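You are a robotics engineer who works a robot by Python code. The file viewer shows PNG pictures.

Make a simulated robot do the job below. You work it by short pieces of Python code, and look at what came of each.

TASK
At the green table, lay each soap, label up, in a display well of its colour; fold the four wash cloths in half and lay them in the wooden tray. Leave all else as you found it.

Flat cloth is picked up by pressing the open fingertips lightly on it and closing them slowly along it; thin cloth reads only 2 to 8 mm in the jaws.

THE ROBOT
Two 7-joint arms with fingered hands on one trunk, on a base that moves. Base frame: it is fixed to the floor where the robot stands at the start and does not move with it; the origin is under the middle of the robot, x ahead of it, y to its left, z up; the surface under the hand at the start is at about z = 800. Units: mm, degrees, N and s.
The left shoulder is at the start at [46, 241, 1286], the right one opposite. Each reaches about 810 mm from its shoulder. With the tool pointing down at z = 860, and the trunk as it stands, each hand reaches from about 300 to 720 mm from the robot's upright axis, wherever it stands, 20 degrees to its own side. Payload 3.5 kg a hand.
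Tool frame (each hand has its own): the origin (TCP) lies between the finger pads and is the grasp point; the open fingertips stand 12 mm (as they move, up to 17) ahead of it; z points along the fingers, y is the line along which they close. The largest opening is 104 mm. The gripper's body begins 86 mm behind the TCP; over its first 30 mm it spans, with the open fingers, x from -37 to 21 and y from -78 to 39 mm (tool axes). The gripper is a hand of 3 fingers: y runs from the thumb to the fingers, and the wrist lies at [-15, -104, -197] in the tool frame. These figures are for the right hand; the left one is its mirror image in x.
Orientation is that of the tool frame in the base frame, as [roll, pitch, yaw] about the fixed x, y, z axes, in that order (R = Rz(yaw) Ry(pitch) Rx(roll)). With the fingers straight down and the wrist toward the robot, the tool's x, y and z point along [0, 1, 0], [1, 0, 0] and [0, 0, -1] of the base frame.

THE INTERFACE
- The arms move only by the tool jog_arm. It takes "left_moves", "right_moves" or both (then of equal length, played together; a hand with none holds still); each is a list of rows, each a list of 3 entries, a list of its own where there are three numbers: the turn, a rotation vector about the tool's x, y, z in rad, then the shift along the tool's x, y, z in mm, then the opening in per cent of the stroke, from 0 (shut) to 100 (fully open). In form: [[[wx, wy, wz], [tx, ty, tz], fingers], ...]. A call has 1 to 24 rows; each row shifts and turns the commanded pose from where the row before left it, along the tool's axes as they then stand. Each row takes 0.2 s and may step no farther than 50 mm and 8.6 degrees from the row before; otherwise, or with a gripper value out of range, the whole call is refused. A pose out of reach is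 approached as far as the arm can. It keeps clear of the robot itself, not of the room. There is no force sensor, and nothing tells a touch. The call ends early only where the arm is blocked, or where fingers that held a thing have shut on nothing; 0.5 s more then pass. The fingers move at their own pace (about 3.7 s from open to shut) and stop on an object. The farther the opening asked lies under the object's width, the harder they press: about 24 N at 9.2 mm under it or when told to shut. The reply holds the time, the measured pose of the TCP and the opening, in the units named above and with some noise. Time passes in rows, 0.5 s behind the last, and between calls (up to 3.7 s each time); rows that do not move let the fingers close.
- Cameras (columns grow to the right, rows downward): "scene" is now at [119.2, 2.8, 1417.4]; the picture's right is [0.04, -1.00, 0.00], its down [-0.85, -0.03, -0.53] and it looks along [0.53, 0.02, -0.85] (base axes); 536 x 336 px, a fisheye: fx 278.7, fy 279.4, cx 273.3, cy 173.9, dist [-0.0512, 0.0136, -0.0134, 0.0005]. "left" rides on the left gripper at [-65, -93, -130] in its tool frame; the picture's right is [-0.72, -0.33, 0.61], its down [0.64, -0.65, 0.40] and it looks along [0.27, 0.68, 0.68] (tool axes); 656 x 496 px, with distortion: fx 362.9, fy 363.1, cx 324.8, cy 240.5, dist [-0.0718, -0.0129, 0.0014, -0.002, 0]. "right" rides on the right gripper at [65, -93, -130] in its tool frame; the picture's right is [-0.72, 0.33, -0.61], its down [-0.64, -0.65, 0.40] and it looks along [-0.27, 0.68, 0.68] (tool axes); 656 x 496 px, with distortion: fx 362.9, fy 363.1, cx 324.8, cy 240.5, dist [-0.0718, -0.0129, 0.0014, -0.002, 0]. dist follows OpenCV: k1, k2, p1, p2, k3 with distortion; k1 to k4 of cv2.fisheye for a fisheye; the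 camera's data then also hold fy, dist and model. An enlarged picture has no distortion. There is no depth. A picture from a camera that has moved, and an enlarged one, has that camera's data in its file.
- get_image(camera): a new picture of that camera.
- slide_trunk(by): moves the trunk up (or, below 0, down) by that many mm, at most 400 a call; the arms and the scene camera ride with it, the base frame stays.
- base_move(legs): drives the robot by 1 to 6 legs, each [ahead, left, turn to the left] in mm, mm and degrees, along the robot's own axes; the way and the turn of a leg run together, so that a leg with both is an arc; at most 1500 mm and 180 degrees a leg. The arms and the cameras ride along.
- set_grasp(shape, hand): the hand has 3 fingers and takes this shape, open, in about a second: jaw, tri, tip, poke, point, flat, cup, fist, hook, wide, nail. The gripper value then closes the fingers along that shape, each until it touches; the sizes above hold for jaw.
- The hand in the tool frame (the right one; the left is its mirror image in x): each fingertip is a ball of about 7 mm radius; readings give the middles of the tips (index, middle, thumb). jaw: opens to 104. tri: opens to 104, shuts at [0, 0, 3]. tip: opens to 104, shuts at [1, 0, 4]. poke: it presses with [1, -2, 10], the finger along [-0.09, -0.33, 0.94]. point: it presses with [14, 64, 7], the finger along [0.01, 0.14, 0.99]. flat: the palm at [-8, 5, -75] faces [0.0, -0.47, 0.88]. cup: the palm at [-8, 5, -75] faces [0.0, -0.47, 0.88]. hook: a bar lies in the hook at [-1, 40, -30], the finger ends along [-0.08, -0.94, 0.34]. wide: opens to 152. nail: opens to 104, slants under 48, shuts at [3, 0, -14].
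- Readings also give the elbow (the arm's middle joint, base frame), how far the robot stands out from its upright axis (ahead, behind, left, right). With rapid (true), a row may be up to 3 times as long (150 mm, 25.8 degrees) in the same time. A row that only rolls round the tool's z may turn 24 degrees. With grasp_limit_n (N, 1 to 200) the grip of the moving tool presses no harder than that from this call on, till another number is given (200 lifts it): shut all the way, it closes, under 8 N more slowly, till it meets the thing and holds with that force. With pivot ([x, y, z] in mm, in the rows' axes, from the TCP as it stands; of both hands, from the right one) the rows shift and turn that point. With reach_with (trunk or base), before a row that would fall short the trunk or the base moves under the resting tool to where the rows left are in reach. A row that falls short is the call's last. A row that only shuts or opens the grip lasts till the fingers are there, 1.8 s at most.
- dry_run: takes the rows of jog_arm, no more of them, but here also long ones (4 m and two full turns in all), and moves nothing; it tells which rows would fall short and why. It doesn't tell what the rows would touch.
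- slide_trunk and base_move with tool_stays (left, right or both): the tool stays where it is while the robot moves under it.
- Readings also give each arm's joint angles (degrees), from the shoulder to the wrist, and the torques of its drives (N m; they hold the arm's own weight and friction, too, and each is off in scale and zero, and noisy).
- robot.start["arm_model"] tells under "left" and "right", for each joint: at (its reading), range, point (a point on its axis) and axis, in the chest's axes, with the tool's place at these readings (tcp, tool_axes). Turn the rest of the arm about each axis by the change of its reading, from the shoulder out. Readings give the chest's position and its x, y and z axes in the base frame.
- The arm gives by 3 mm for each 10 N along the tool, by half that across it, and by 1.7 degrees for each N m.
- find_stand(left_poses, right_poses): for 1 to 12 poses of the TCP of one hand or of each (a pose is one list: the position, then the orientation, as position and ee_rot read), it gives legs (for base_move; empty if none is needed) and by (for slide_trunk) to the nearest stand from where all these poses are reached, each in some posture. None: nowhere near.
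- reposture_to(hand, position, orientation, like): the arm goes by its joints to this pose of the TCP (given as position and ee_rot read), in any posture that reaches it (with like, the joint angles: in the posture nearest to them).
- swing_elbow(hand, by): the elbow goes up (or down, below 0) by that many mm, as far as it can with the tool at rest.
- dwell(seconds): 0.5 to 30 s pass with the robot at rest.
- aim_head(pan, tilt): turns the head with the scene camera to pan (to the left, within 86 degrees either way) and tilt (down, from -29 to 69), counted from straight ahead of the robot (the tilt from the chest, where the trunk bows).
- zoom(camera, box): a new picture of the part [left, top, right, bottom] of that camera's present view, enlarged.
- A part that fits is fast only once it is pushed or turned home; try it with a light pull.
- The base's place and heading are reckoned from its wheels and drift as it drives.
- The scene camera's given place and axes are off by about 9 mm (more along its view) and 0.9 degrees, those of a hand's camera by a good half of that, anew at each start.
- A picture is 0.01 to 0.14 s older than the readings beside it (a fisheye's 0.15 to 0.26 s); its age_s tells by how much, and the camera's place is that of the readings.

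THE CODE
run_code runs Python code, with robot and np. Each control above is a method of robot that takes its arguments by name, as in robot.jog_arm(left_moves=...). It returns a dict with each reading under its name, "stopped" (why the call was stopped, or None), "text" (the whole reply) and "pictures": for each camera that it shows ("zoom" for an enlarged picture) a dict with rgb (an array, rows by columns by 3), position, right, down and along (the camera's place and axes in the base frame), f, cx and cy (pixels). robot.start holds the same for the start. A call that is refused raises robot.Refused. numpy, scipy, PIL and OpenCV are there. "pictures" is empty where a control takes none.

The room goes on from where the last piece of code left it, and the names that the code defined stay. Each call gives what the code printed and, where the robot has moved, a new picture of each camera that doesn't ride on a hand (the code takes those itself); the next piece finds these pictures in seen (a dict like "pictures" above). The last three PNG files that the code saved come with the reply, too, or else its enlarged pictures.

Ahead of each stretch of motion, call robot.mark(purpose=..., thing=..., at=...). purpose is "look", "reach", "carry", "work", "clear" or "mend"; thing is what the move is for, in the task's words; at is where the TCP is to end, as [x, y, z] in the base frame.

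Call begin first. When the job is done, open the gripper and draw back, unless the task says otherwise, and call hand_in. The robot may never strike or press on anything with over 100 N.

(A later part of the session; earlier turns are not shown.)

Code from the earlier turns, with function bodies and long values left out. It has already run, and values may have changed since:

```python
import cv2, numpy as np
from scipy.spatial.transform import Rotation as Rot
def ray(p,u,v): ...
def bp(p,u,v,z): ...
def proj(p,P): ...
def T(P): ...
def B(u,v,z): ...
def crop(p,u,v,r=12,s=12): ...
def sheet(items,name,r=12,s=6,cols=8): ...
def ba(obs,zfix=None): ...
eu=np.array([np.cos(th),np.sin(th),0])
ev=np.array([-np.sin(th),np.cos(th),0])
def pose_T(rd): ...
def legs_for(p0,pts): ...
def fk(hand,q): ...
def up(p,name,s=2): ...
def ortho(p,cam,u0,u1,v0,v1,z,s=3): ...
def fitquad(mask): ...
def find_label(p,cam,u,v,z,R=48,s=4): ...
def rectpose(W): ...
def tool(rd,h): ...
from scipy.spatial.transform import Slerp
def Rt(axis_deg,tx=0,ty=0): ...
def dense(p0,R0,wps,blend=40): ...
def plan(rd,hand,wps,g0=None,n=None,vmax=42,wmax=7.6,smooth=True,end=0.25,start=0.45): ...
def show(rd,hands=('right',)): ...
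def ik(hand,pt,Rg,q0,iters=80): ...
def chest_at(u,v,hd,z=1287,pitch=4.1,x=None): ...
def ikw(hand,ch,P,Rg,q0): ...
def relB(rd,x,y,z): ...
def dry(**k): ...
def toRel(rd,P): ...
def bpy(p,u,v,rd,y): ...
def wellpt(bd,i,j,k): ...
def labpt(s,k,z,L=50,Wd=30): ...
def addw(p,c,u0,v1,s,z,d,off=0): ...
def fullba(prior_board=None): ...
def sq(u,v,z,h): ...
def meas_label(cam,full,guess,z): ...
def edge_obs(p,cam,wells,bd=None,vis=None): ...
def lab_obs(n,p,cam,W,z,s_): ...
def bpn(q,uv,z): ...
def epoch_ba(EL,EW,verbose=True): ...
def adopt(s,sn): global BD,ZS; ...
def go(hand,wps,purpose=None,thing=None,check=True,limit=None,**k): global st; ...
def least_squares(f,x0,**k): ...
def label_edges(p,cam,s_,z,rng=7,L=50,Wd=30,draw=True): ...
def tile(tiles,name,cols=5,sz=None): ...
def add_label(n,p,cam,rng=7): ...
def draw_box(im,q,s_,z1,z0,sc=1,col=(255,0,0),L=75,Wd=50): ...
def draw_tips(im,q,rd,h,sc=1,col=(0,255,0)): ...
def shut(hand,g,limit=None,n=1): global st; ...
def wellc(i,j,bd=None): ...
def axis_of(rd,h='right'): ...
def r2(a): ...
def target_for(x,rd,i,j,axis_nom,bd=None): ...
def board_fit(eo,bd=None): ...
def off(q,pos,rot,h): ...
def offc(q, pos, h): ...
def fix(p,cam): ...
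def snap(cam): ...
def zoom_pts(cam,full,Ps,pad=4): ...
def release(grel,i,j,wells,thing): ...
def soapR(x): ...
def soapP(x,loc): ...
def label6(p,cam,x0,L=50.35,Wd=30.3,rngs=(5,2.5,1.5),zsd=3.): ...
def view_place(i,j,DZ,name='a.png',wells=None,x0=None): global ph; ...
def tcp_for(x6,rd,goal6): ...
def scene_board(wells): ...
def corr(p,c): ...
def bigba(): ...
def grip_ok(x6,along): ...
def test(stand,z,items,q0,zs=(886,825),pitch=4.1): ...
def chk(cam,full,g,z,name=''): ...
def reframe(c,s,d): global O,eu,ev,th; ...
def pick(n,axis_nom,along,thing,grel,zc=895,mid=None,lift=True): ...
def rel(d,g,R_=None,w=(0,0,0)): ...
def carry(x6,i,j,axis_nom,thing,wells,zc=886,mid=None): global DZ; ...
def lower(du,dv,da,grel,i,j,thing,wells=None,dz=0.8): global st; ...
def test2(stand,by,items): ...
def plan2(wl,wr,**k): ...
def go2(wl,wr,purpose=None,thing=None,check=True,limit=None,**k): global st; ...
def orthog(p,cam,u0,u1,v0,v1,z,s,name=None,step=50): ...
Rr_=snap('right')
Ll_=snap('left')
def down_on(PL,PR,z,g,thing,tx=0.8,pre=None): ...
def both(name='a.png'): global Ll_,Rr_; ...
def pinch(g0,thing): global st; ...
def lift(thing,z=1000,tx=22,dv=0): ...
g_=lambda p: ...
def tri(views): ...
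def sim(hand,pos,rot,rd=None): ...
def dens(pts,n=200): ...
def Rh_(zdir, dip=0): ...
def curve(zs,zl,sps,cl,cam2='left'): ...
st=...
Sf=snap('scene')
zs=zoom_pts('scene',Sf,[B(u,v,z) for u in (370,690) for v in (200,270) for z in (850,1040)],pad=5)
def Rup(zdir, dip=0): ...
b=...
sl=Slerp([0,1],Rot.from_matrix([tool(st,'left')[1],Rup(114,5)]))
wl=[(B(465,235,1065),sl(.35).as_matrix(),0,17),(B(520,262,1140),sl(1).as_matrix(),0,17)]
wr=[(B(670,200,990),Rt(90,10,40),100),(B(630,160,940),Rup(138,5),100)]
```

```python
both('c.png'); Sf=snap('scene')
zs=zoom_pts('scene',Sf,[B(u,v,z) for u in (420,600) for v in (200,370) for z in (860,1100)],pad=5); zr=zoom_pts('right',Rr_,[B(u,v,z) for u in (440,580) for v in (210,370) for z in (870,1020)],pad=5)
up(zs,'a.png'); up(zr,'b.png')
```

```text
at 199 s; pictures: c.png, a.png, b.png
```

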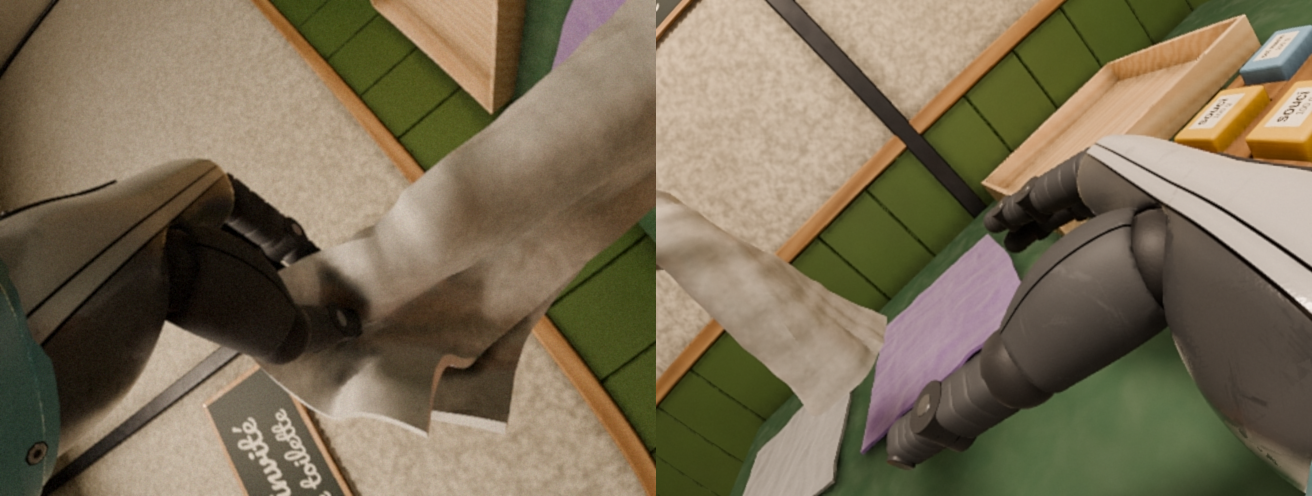

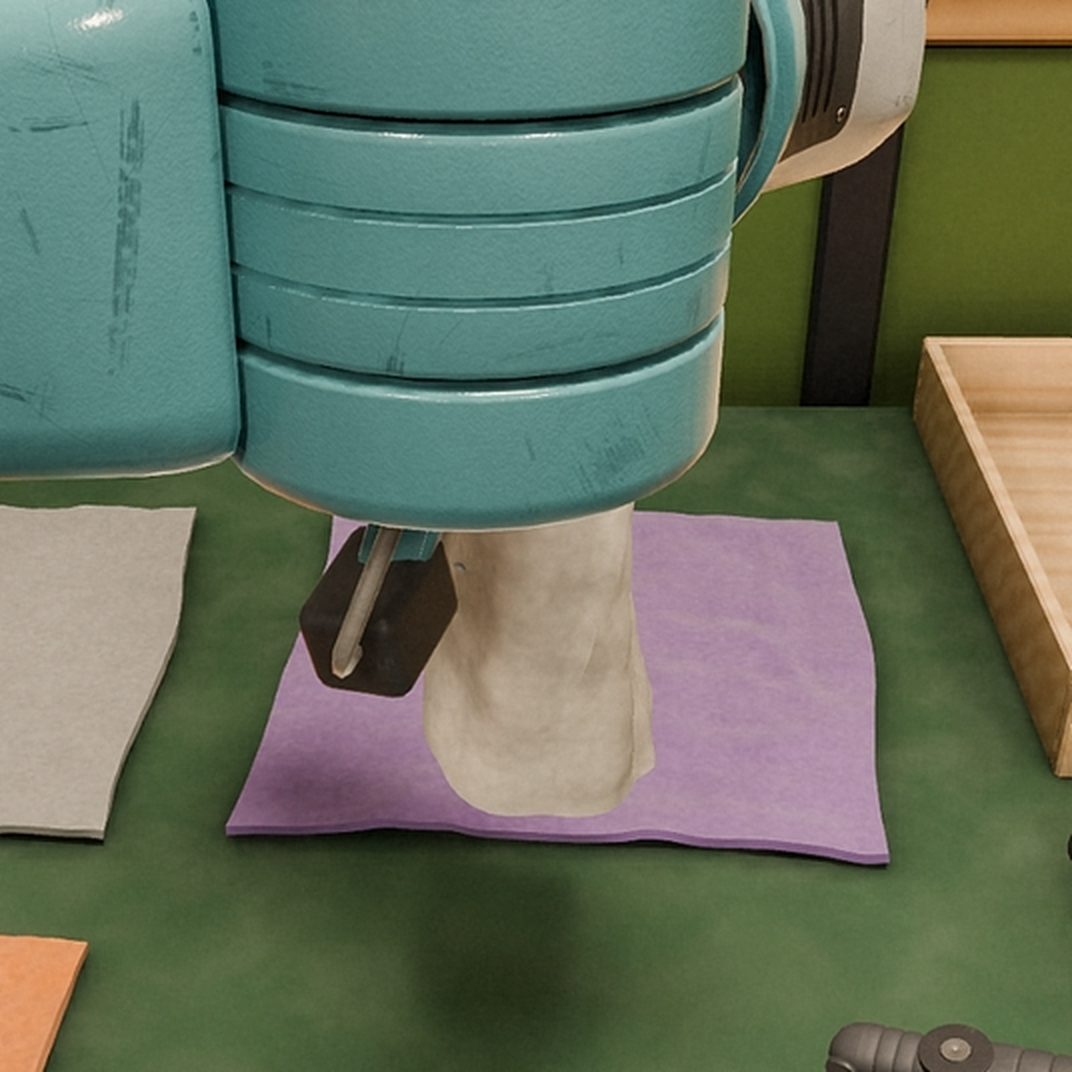

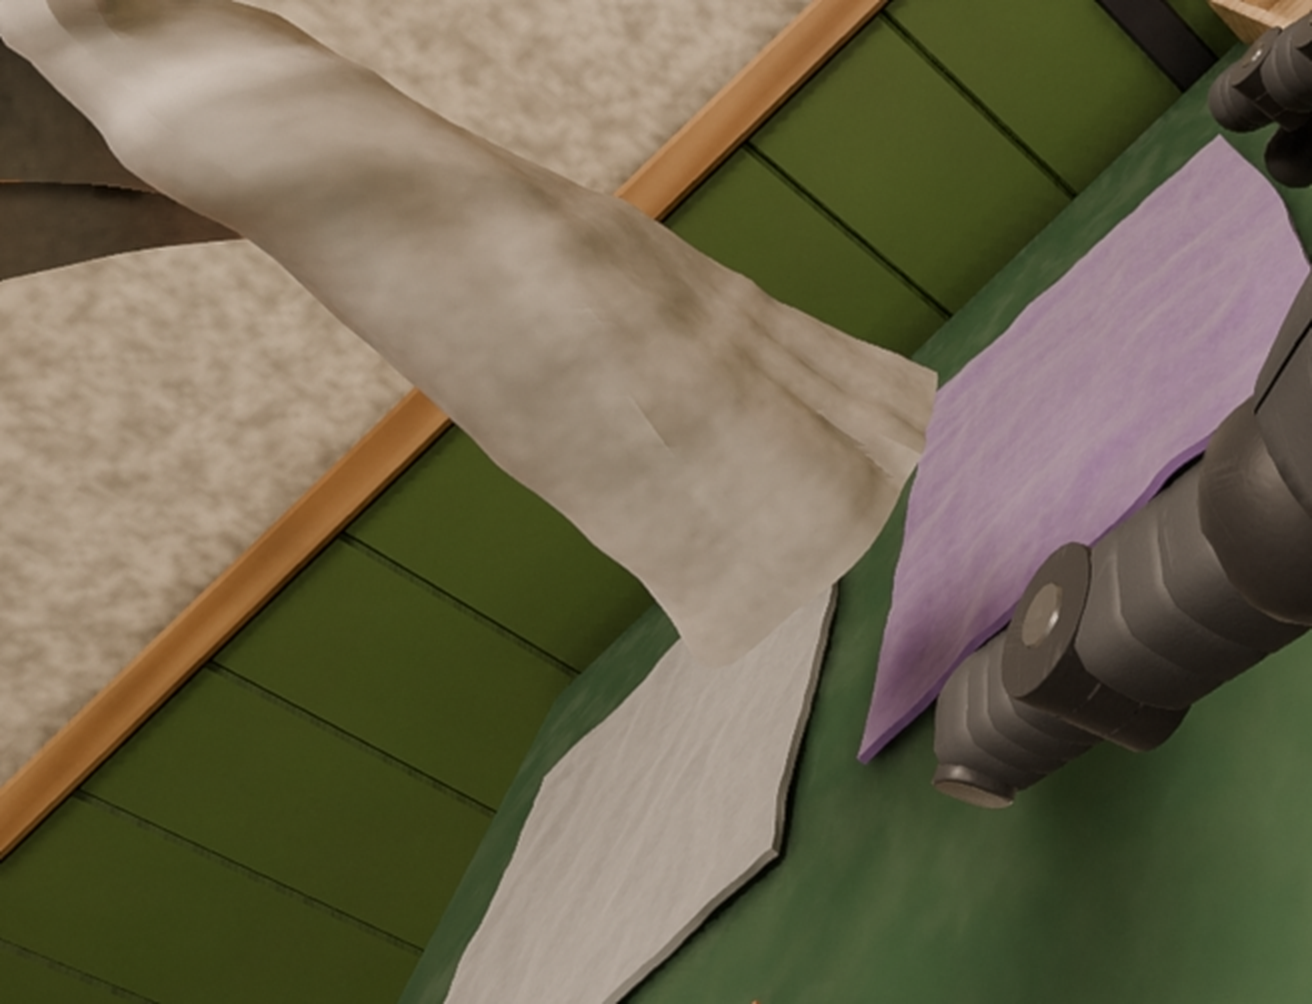

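```python
zl=fix(robot.zoom(camera='left',box=[230,200,600,470])['pictures']['zoom'],'left'); up(zl,'a.png')
zr1=fix(robot.zoom(camera='right',box=[0,150,260,420])['pictures']['zoom'],'right'); up(zr1,'b.png')
print(T(Ll_['position']),T(Rr_['position']))
```

```text
[ 489.89  101.25 1086.75] [ 659.89    8.66 1016.1 ]
at 200 s; pictures: a.png, b.png
```

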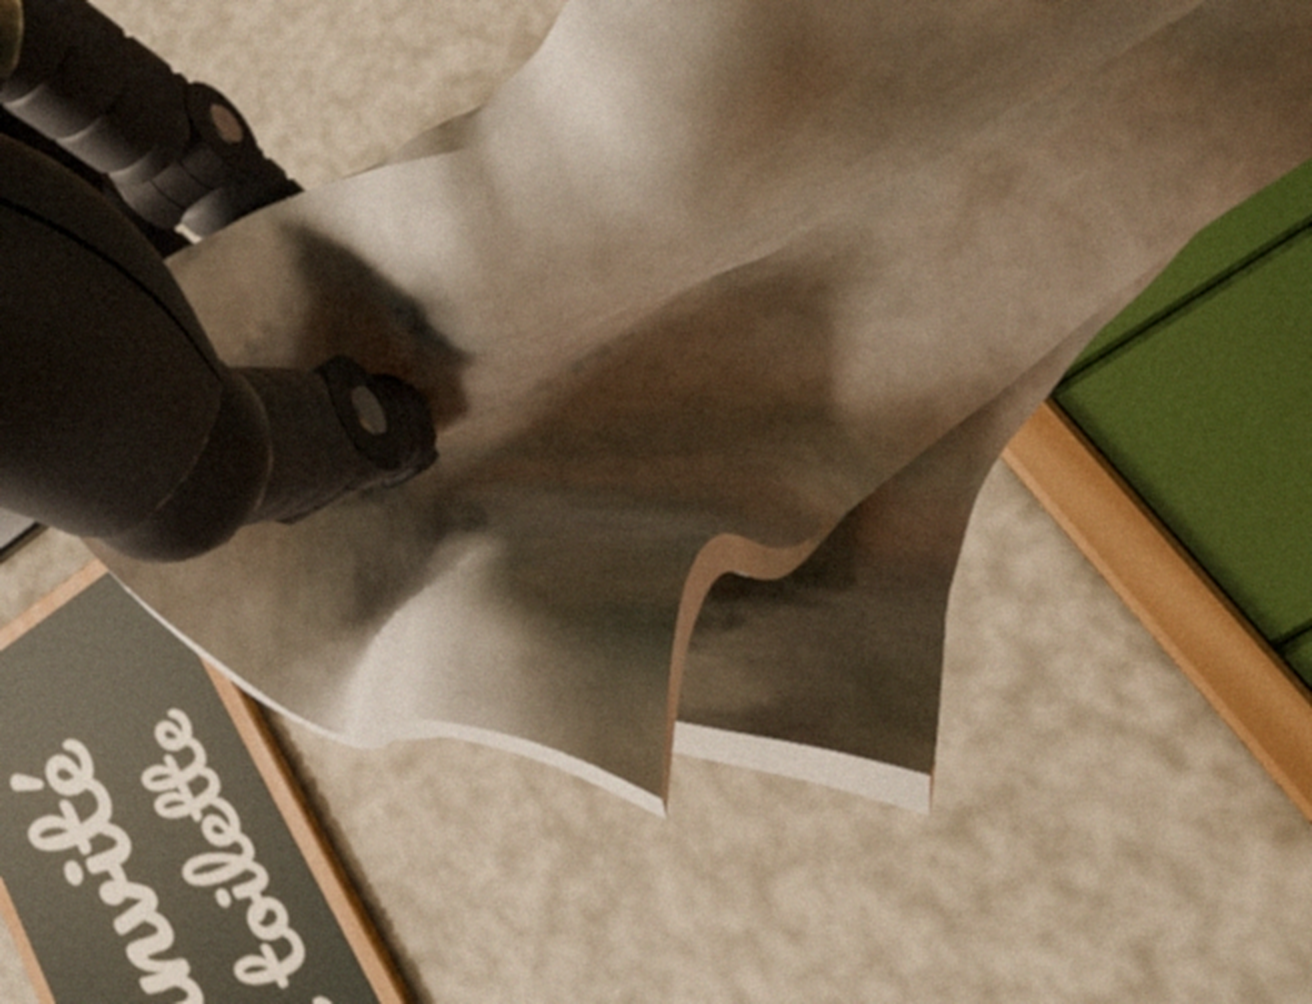

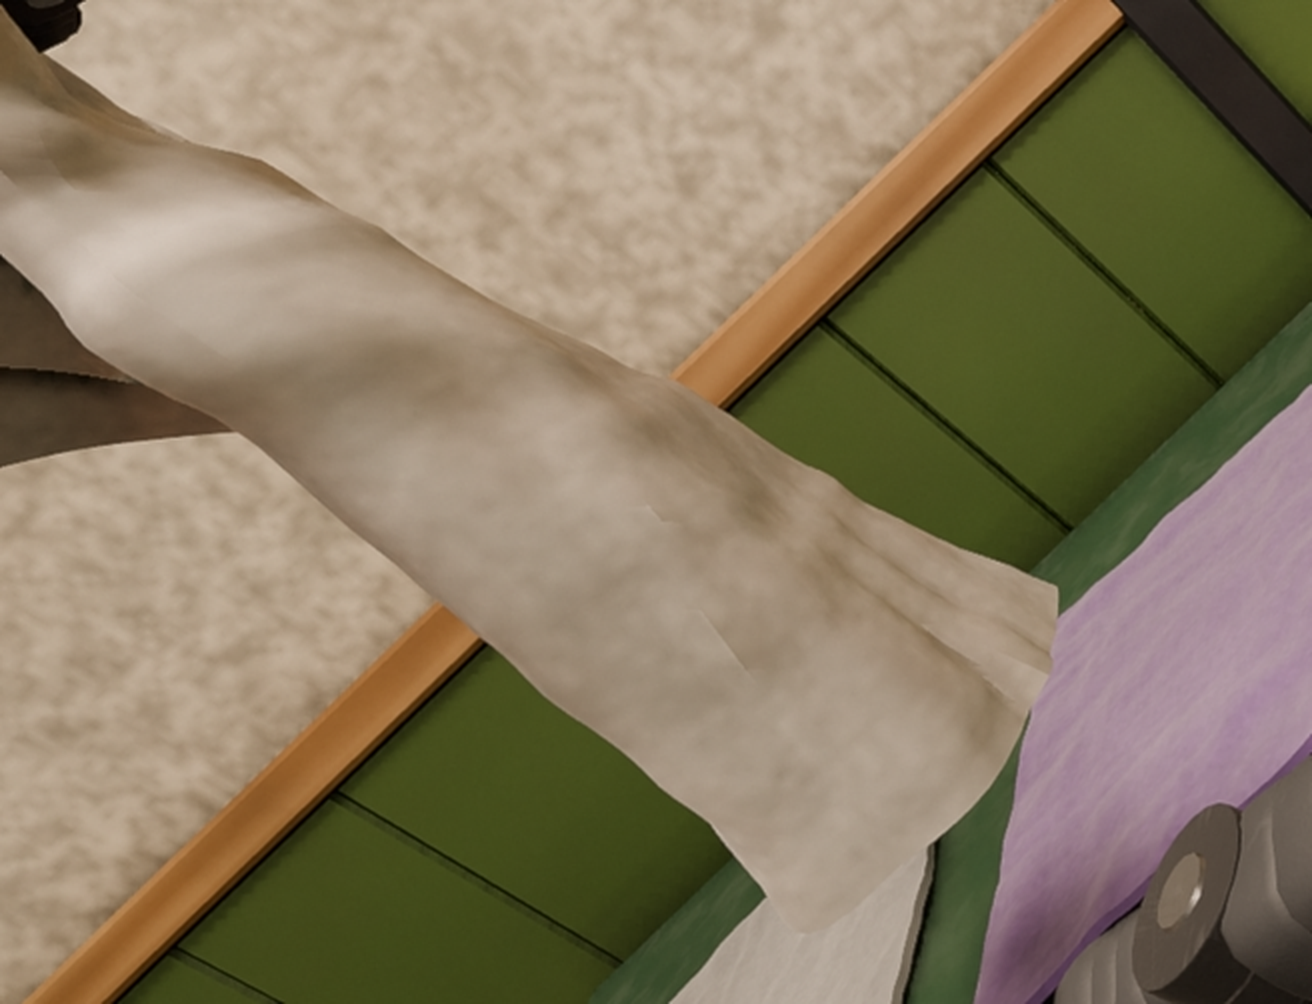

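```python
pl,Rl=tool(st,'left'); ql=corr(zl,'left')
for nm,uv in (('thumb side',(667,812)),('finger side',(932,810))):
    d=Rl.T@ray(ql,uv[0]/2,uv[1]/2); o=Rl.T@(ql['position']-pl)
    print(nm,[(y,(o+d*(y-o[1])/d[1]).round().tolist()) for y in (-35,-25,-15,-5)])
zs2=fix(robot.zoom(camera='scene',box=[252,155,308,205])['pictures']['zoom'],'scene'); zr2=fix(robot.zoom(camera='right',box=[120,280,250,410])['pictures']['zoom'],'right')
def enh(p,name):
    g=p['rgb'].astype(float); g=np.clip((g-cv2.GaussianBlur(g,(0,0),25))*3+cv2.GaussianBlur(g,(0,0),25),0,255).astype(np.uint8); up({'rgb':g},name)
enh(zs2,'a.png'); enh(zr2,'b.png')
```

```text
thumb side [(-35, [59.0, -35.0, 194.0]), (-25, [78.0, -25.0, 243.0]), (-15, [96.0, -15.0, 292.0]), (-5, [115.0, -5.0, 342.0])]
finger side [(-35, [47.0, -35.0, 423.0]), (-25, [65.0, -25.0, 507.0]), (-15, [82.0, -15.0, 590.0]), (-5, [99.0, -5.0, 674.0])]
at 200 s; pictures: a.png, b.png
```

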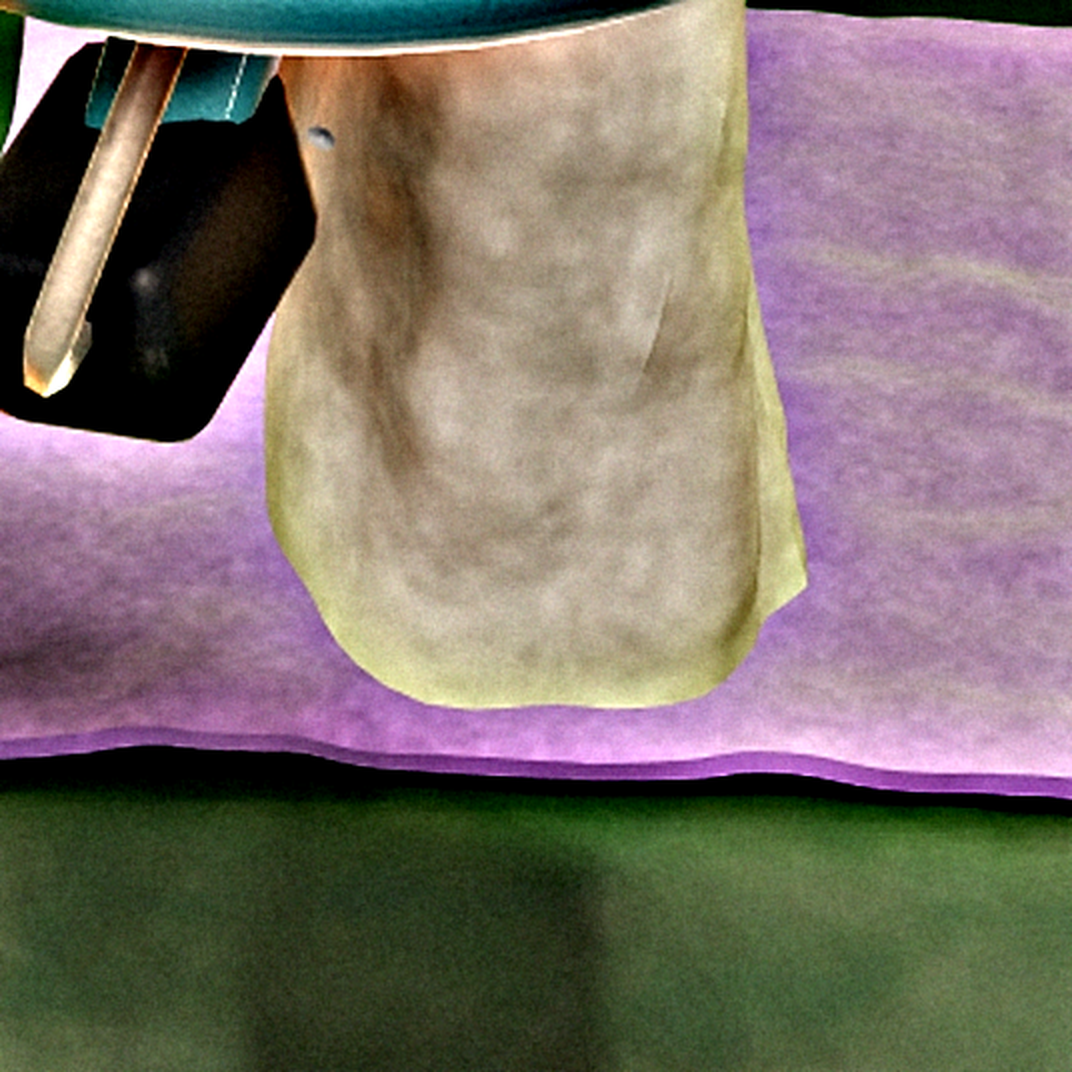

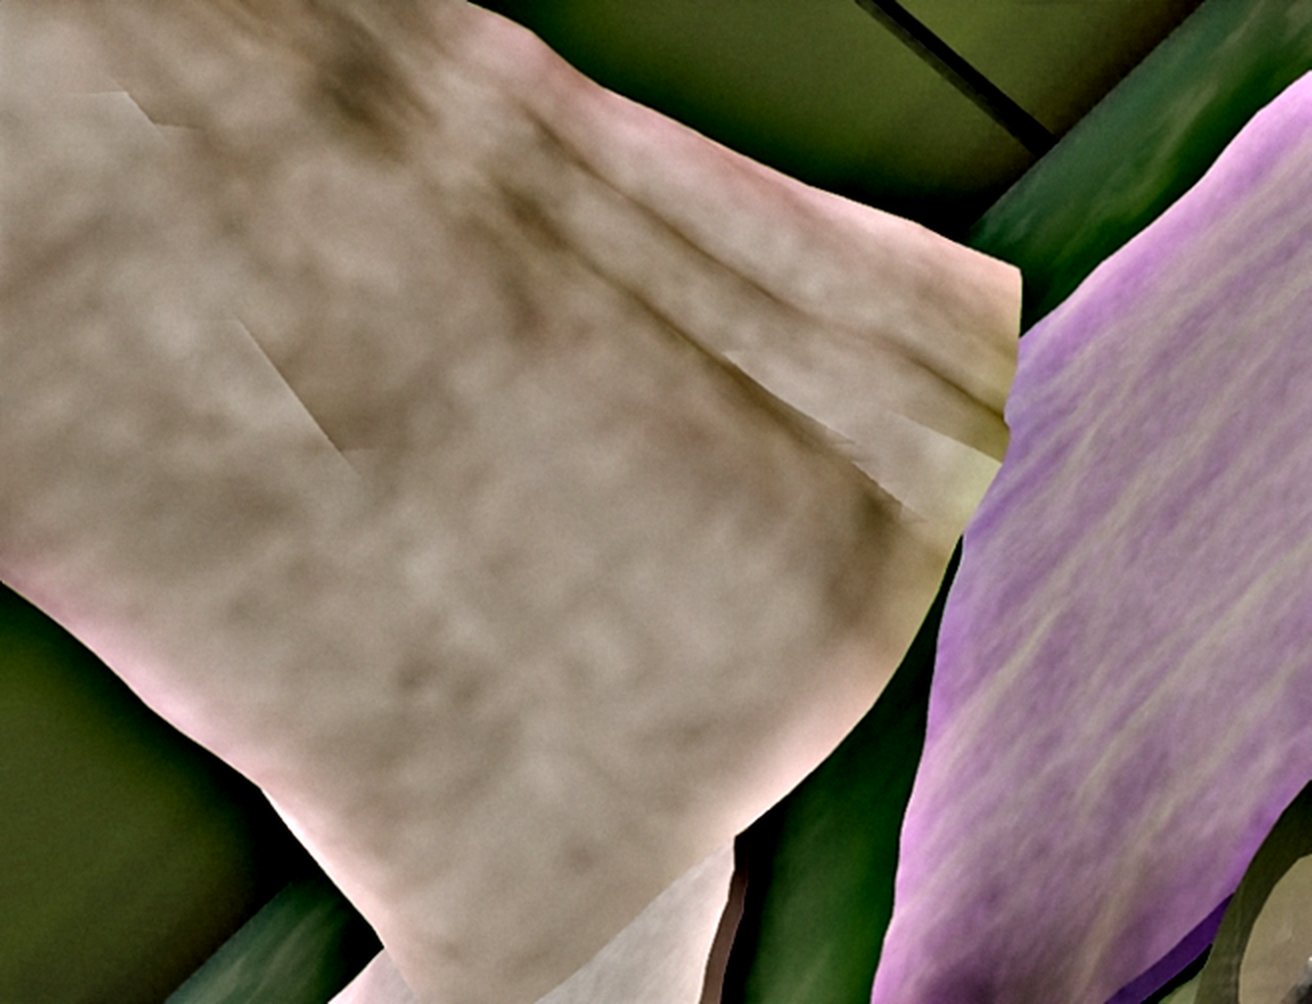

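```python
zr3=zr1
curve(zs2,zr3,[(266,500),(290,560),(340,645),(400,695),(470,708),(560,705),(660,706),(725,682),(760,630),(780,608),(806,585)],[(765,897),(790,925),(812,932),(860,900),(930,843),(990,790),(1015,745),(1030,710),(1052,672),(1052,650),(1058,620),(1058,588)],'right')
```

```text
(266, 500) [([964.0, 813.0], [475.0, 323.0, 884.0])]
(290, 560) [([921.0, 850.0], [481.0, 289.0, 899.0])]
(340, 645) [([791.0, 925.0], [491.0, 230.0, 930.0]), ([848.0, 908.0], [490.0, 244.0, 919.0])]
(400, 695) [([812.0, 932.0], [499.0, 222.0, 929.0])]
(470, 708) [([793.0, 926.0], [508.0, 209.0, 937.0]), ([845.0, 910.0], [508.0, 220.0, 928.0])]
(560, 705) [([768.0, 901.0], [518.0, 197.0, 948.0]), ([908.0, 861.0], [519.0, 225.0, 925.0])]
(660, 706) [([963.0, 814.0], [531.0, 227.0, 923.0])]
(725, 682) [([1002.0, 768.0], [540.0, 234.0, 922.0])]
(760, 630) [([1026.0, 720.0], [545.0, 245.0, 921.0])]
(780, 608) [([1036.0, 699.0], [547.0, 250.0, 921.0])]
(806, 585) [([1050.0, 675.0], [551.0, 255.0, 921.0])]
at 200 s; pictures: none, as the robot has not moved
```

```python
wr=[(B(570,214,948),Rup(137,2),100),(B(520,259,948),Rup(137,0),100,22)]
rows,pos,rot=plan(st,'right',wr); print(sim('right',pos,rot)[0][-1])
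go('right',wr,'mend','white wash cloth (right hand takes the fold)'); show(st,('right',)); both()
Sf=snap('scene'); zs=zoom_pts('scene',Sf,[B(u,v,z) for u in (450,600) for v in (190,330) for z in (890,990)],pad=5); up(zs,'b.png')
```

```text
[   0.  695. -185.  818.  593.   49.  933.]
7 rows; err [-0.46  0.28  1.2 ] 0.3
right T [519.46 259.05 949.2 ] axis 47.0 z [-0.365, 0.931, 0.005] w 104.0 q [38.4, 4.3, -36.9, 100.9, -35.3, -42.6, 137.3] elbow [ 765.14 -145.71  828.  ] tips [[6.5, 59.1, 3.3], [-11.2, 59.8, 4.7], [0.0, -58.9, 1.8]]
t 201.7 stopped None base [ 526.94 -404.78   91.02] chest [ 522.95 -318.53 1096.7 ] pitch 13.4
at 202 s; pictures: scene, a.png, b.png
```

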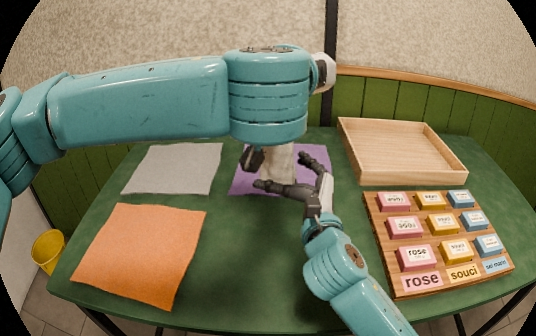

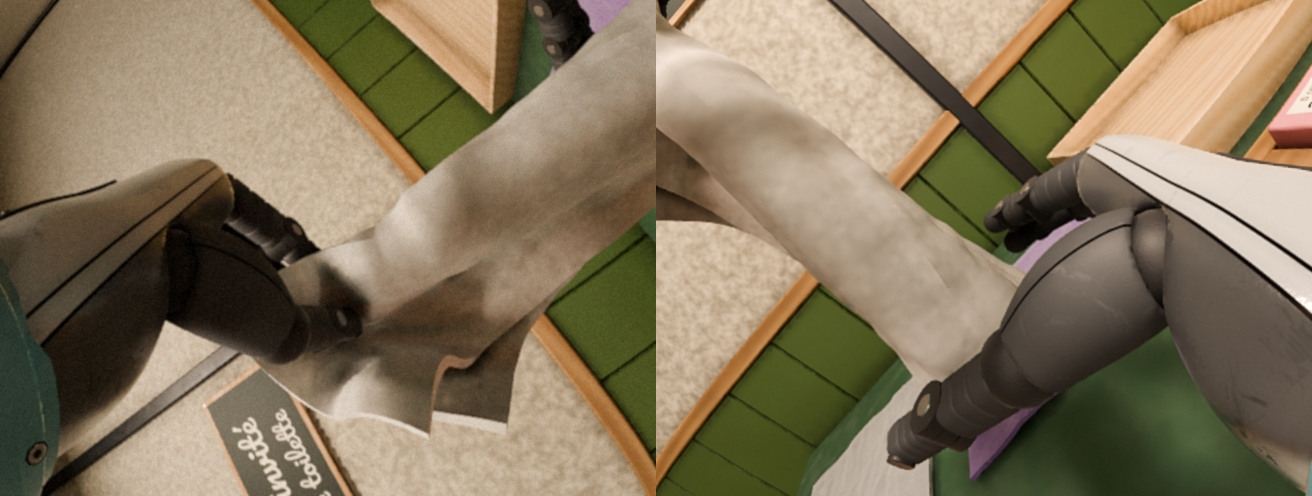

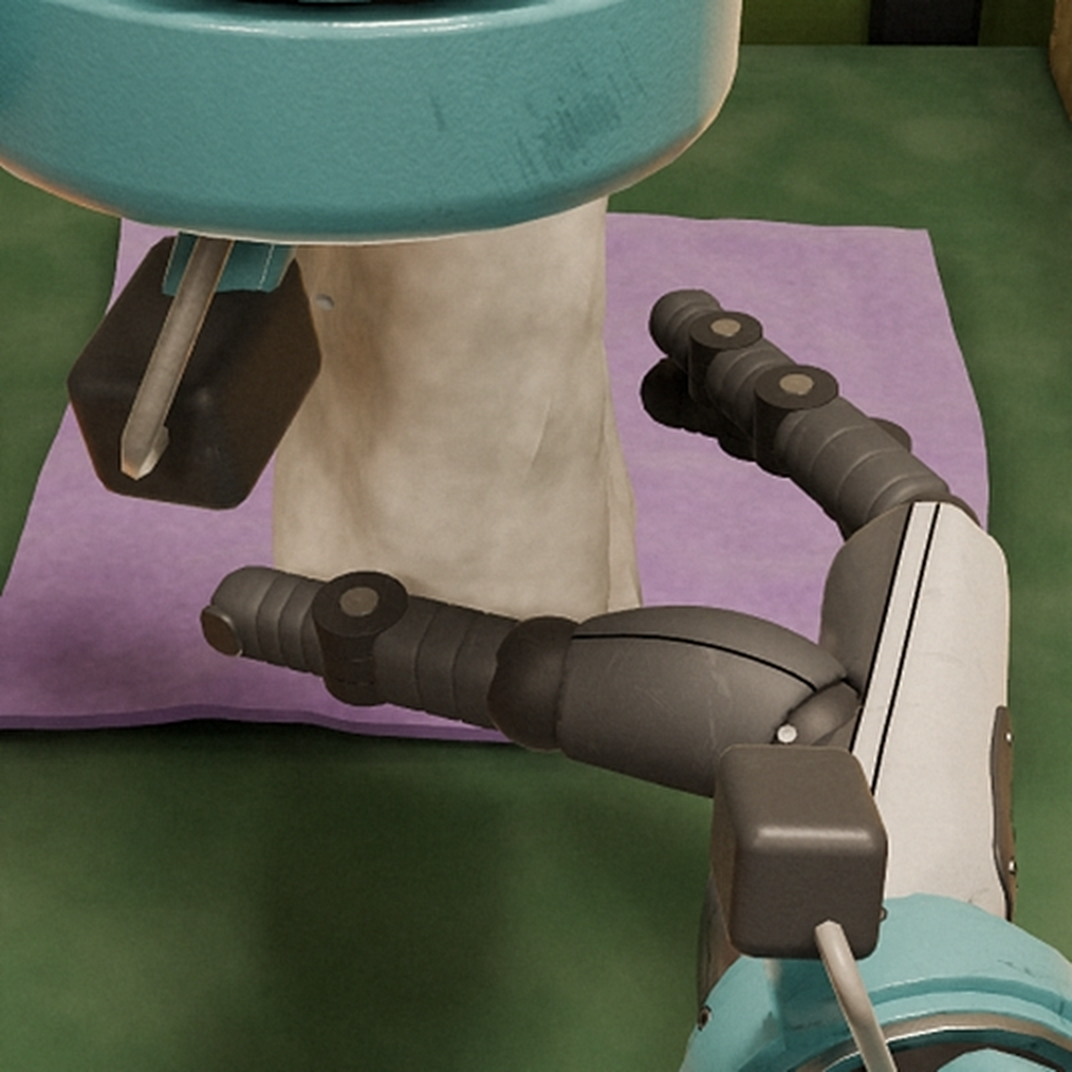

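```python
st=robot.jog_arm(right_moves=[[[0,0,0],[0,0,0],0]]*2,grasp_limit_n=12); show(st,('right',))
if st['right_width']>10: st=robot.jog_arm(right_moves=[[[0,0,0],[0,0,0],0]]); show(st,('right',))
both(); Sf=snap('scene'); zs=zoom_pts('scene',Sf,[B(u,v,z) for u in (450,600) for v in (190,330) for z in (890,990)],pad=5); up(zs,'b.png')
pl,Rl=tool(st,'left'); pr,Rr=tool(st,'right')
pl1,pr1=B(438,240,1000),B(622,240,1000); wl=[];wr=[]
d0=pr-pl; d1=pr1-pl1; sl=Slerp([0,1],Rot.from_matrix([Rl,Rt(84,25)])); sr=Slerp([0,1],Rot.from_matrix([Rr,Rt(96,25)]))
for t in (.15,.35,.55,.78,1):
    d=(1-t)*d0+t*d1; d=d/np.linalg.norm(d)*184; c=(1-t)*(pl+pr)/2+t*(pl1+pr1)/2
    wl.append((c-d/2,sl(t).as_matrix(),0,15)); wr.append((c+d/2,sr(t).as_matrix(),0,15))
a,b=plan2(wl,wr); print(len(a[0]),robot.dry_run(left_moves=a[0],right_moves=b[0])['text']); print(np.linalg.norm(a[1]-b[1],axis=1).round())
print(np.linalg.norm(np.array([p+R_@[-65,-93,-130] for p,R_ in zip(a[1],a[2])])-np.array([p+R_@[65,-93,-130] for p,R_ in zip(b[1],b[2])]),axis=1).round())
```

```text
right T [519.64 258.92 949.2 ] axis 47.0 z [-0.365, 0.931, 0.003] w 0.0 q [38.5, 4.3, -36.9, 100.9, -35.3, -42.6, 137.2] elbow [ 765.14 -145.71  828.  ] tips [[5.6, 2.5, 3.7], [-12.7, 4.1, 5.1], [0.1, -13.2, 4.4]]
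t 206.3 stopped None base [ 526.94 -404.78   91.02] chest [ 522.82 -318.48 1096.7 ] pitch 13.4
15 every row is in reach
left fingertips at the last pose, as now bent (base frame): [[749.0, -392.0, 999.0], [730.0, -385.0, 997.0], [737.0, -402.0, 993.0]]
right fingertips at the last pose, as now bent (base frame): [[902.0, -467.0, 997.0], [918.0, -471.0, 997.0], [902.0, -483.0, 990.0]]
[189. 186. 183. 182. 183. 184. 184. 184. 184. 184. 184. 184. 184. 184. 184.]
[93. 90. 88. 89. 93. 96. 98. 99. 98. 97. 95. 90. 87. 85. 84.]
at 207 s; pictures: scene, a.png, b.png
```

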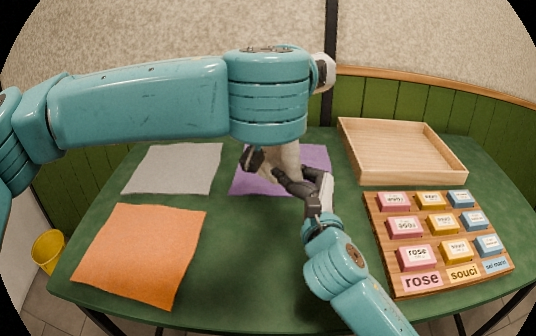

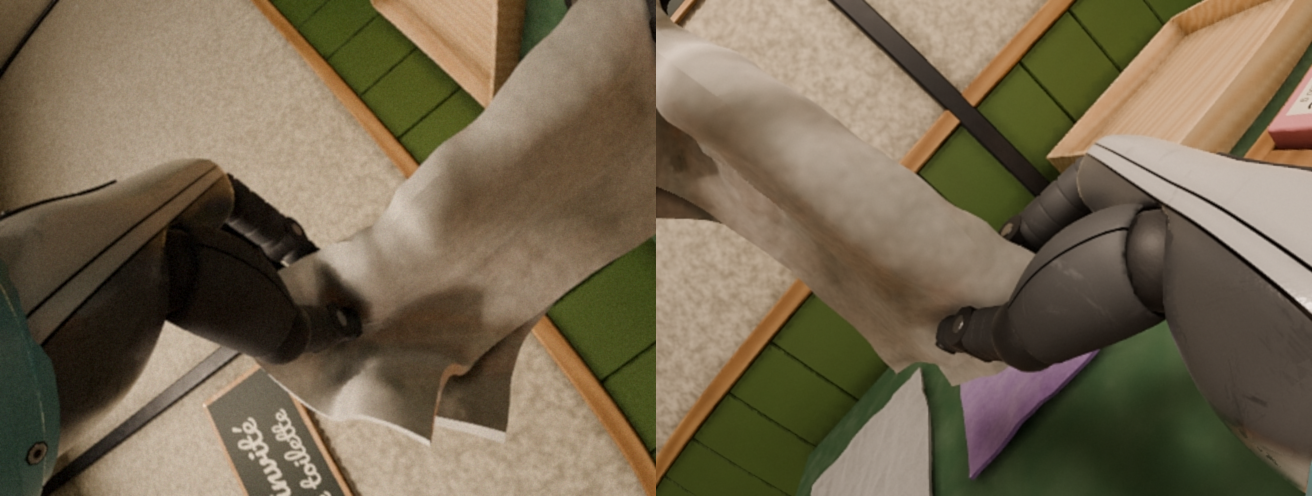

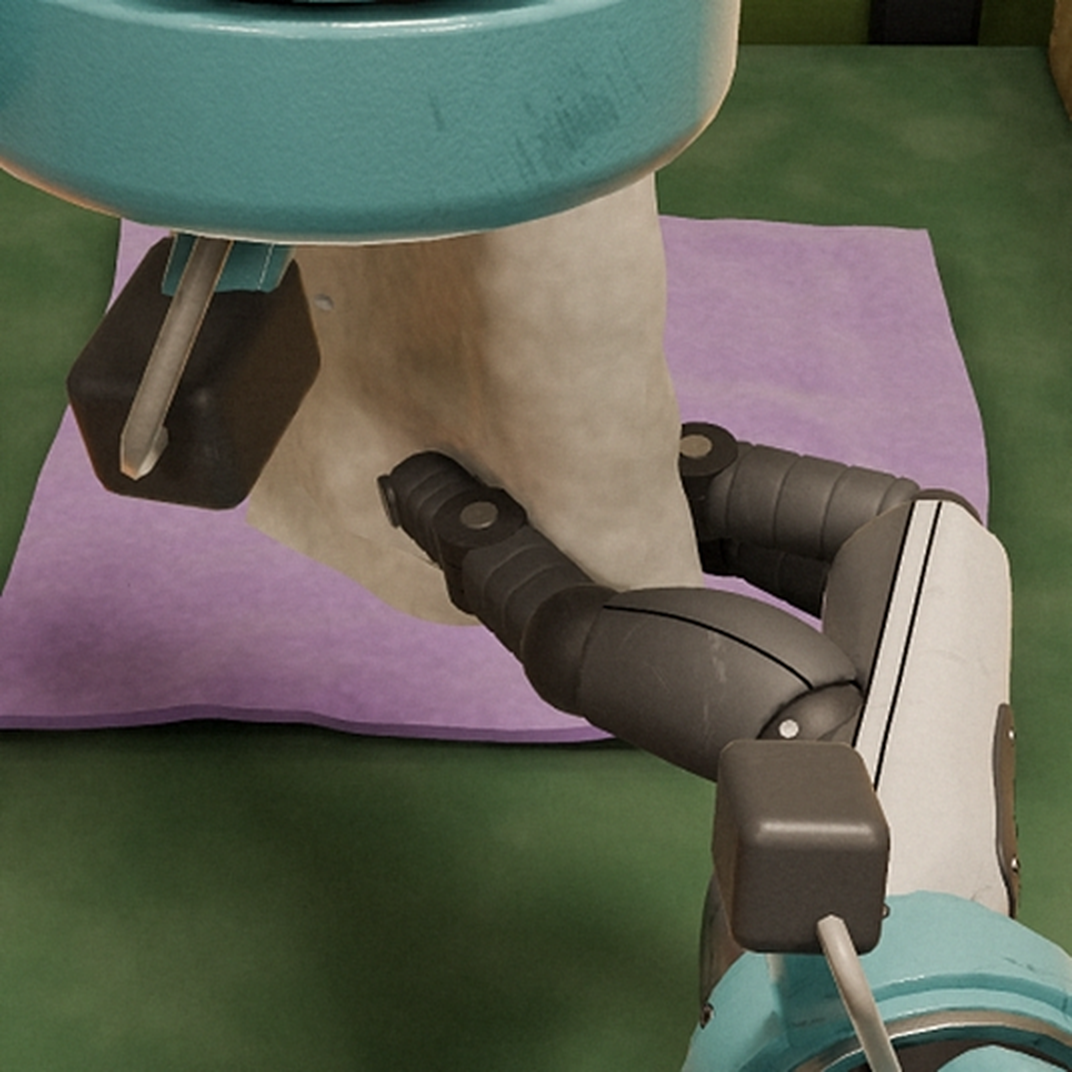

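```python
go2(wl,wr,'work','white wash cloth (hang it folded between the hands)',check=False); show(st,('left','right')); both()
Sf=snap('scene'); zs=zoom_pts('scene',Sf,[B(u,v,z) for u in (380,680) for v in (200,290) for z in (870,1040)],pad=5); up(zs,'b.png')
```

```text
15 rows; errL [ 0.09 -0.35  0.2 ] errR [ 0.08  0.32 -1.  ]
left T [ 438.23  239.73 1000.2 ] axis 84.0 z [0.221, 0.359, -0.907] w 0.0 q [90.0, 27.6, -65.5, 107.2, 27.6, -82.3, 61.7] elbow [ 159.61  -32.4  1040.  ] tips [[-7.4, 4.1, 3.1], [12.8, 1.5, 4.0], [-1.5, -11.5, 2.9]]
right T [621.94 240.32 999.  ] axis 95.9 z [0.145, 0.399, -0.906] w 0.0 q [86.3, 31.9, -61.1, 110.8, 26.6, -83.9, 59.6] elbow [ 895.87  -29.79 1027.  ] tips [[5.6, 2.5, 3.7], [-11.3, 3.9, 5.2], [1.6, -13.2, 4.3]]
t 210.0 stopped None base [ 526.94 -404.78   91.02] chest [ 522.9  -318.66 1097.4 ] pitch 13.3
at 210 s; pictures: scene, a.png, b.png
```

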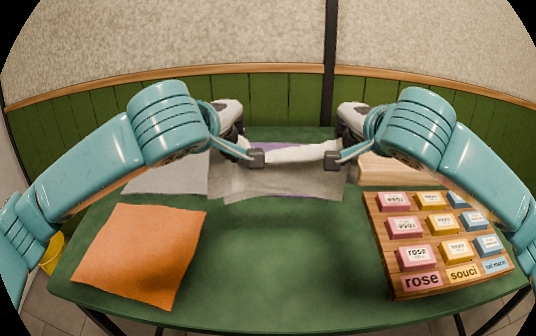

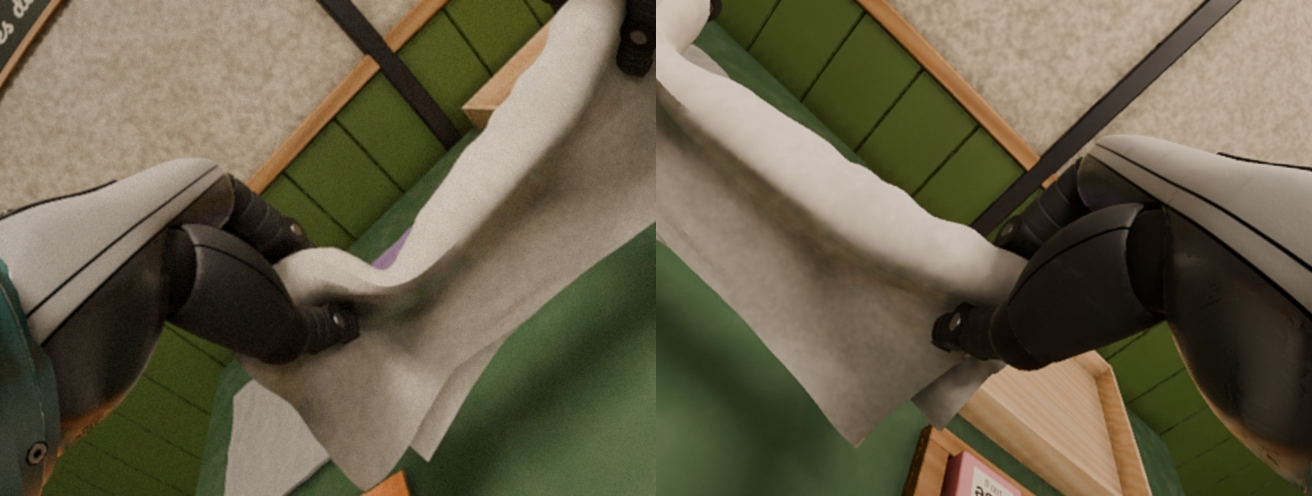

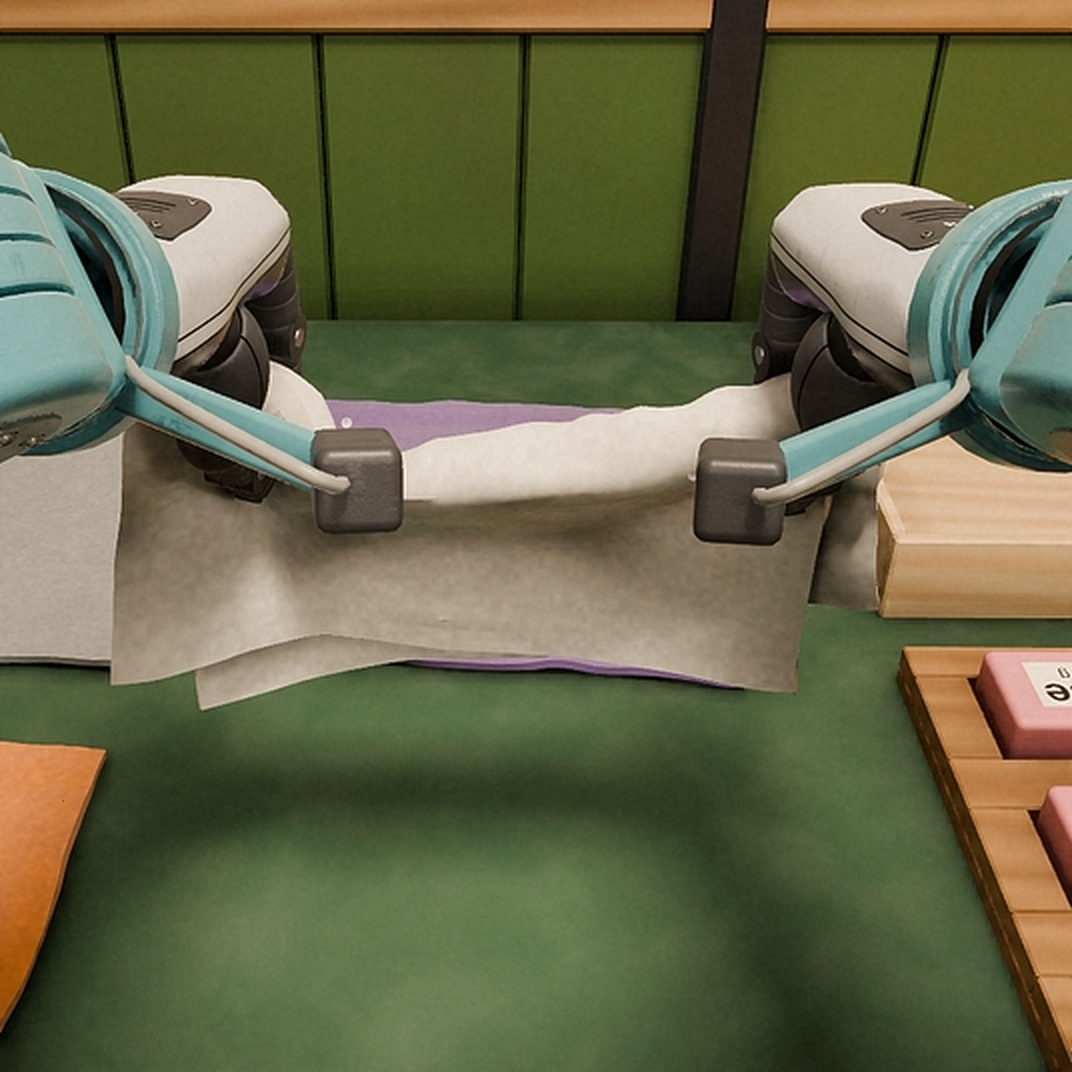

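```python
C={'nearL':tri([(zs,'scene',111/2,685/2),(Ll_,'left',365,492)]),'farL':tri([(zs,'scene',201/2,709/2),(Ll_,'left',428,461)]),
'nearR':tri([(zs,'scene',796/2,693/2),(Rr_,'right',857-656,446)]),'farR':tri([(zs,'scene',878/2,611/2),(Rr_,'right',940-656,430)])}
for k,v in C.items(): print(k,v, 'from pinch',np.linalg.norm(v[0]-T(st['left_position' if k[-1]=='L' else 'right_position'])).round())
```

```text
nearL (array([385.04, 202.54, 924.01]), [1.9, 1.9]) from pinch 100.0
farL (array([413.67, 213.49, 901.62]), [0.4, 0.4]) from pinch 105.0
nearR (array([634.25, 223.32, 904.77]), [0.1, 0.1]) from pinch 97.0
farR (array([664.59, 242.01, 929.4 ]), [0.1, 0.1]) from pinch 82.0
at 210 s; pictures: none, as the robot has not moved
```

```python
def sym(uc,items,g=0,toe=(6,)):
    wl=[];wr=[]
    for it in items:
        v,z,tx,hs,to,g_,sp=it
        wl.append((B(uc-hs,v,z),Rt(90-to,tx),g_,sp)); wr.append((B(uc+hs,v,z),Rt(90+to,tx),g_,sp))
    return wl,wr
wl,wr=sym(530,[(285,945,34,92,6,0,24),(255,888,38,93,5,0,20),(200,848,38,95,4,0,18),(152,828,35,96.5,3,0,16)])
a,b=plan2(wl,wr); print(sim('left',a[1],a[2])[0][-1],sim('right',b[1],b[2])[0][-1])
go2(wl,wr,'mend','white wash cloth (lay it down to square it)'); show(st,('left','right')); both()
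Sf=snap('scene'); zs=zoom_pts('scene',Sf,[B(u,v,z) for u in (370,690) for v in (80,300) for z in (800,860)],pad=5); up(zs,'b.png')
```

```text
[   0.  135. -107.  916.  408.  -45.  930.] [   0.  923. -114.  909.  652.  -45.  930.]
16 rows; errL [-0.1   0.06  0.3 ] errR [-0.52 -0.89  0.5 ]
left T [433.39 152.01 828.3 ] axis 86.8 z [0.274, 0.507, -0.817] w 0.0 q [61.6, 33.6, -79.8, 122.6, -17.7, -81.9, 80.9] elbow [ 134.27 -104.44  918.  ] tips [[-7.4, 4.1, 3.1], [12.8, 1.5, 4.0], [-1.3, -11.3, 2.9]]
right T [626.41 150.97 828.5 ] axis 93.4 z [0.215, 0.53, -0.82] w 0.0 q [55.8, 38.2, -73.7, 126.0, -18.5, -80.6, 78.4] elbow [ 924.   -113.89  910.  ] tips [[5.6, 2.5, 3.7], [-11.3, 3.9, 5.2], [1.6, -13.2, 4.3]]
t 213.9 stopped None base [ 526.94 -404.78   91.02] chest [ 522.91 -318.44 1096.4 ] pitch 13.4
at 214 s; pictures: scene, a.png, b.png
```

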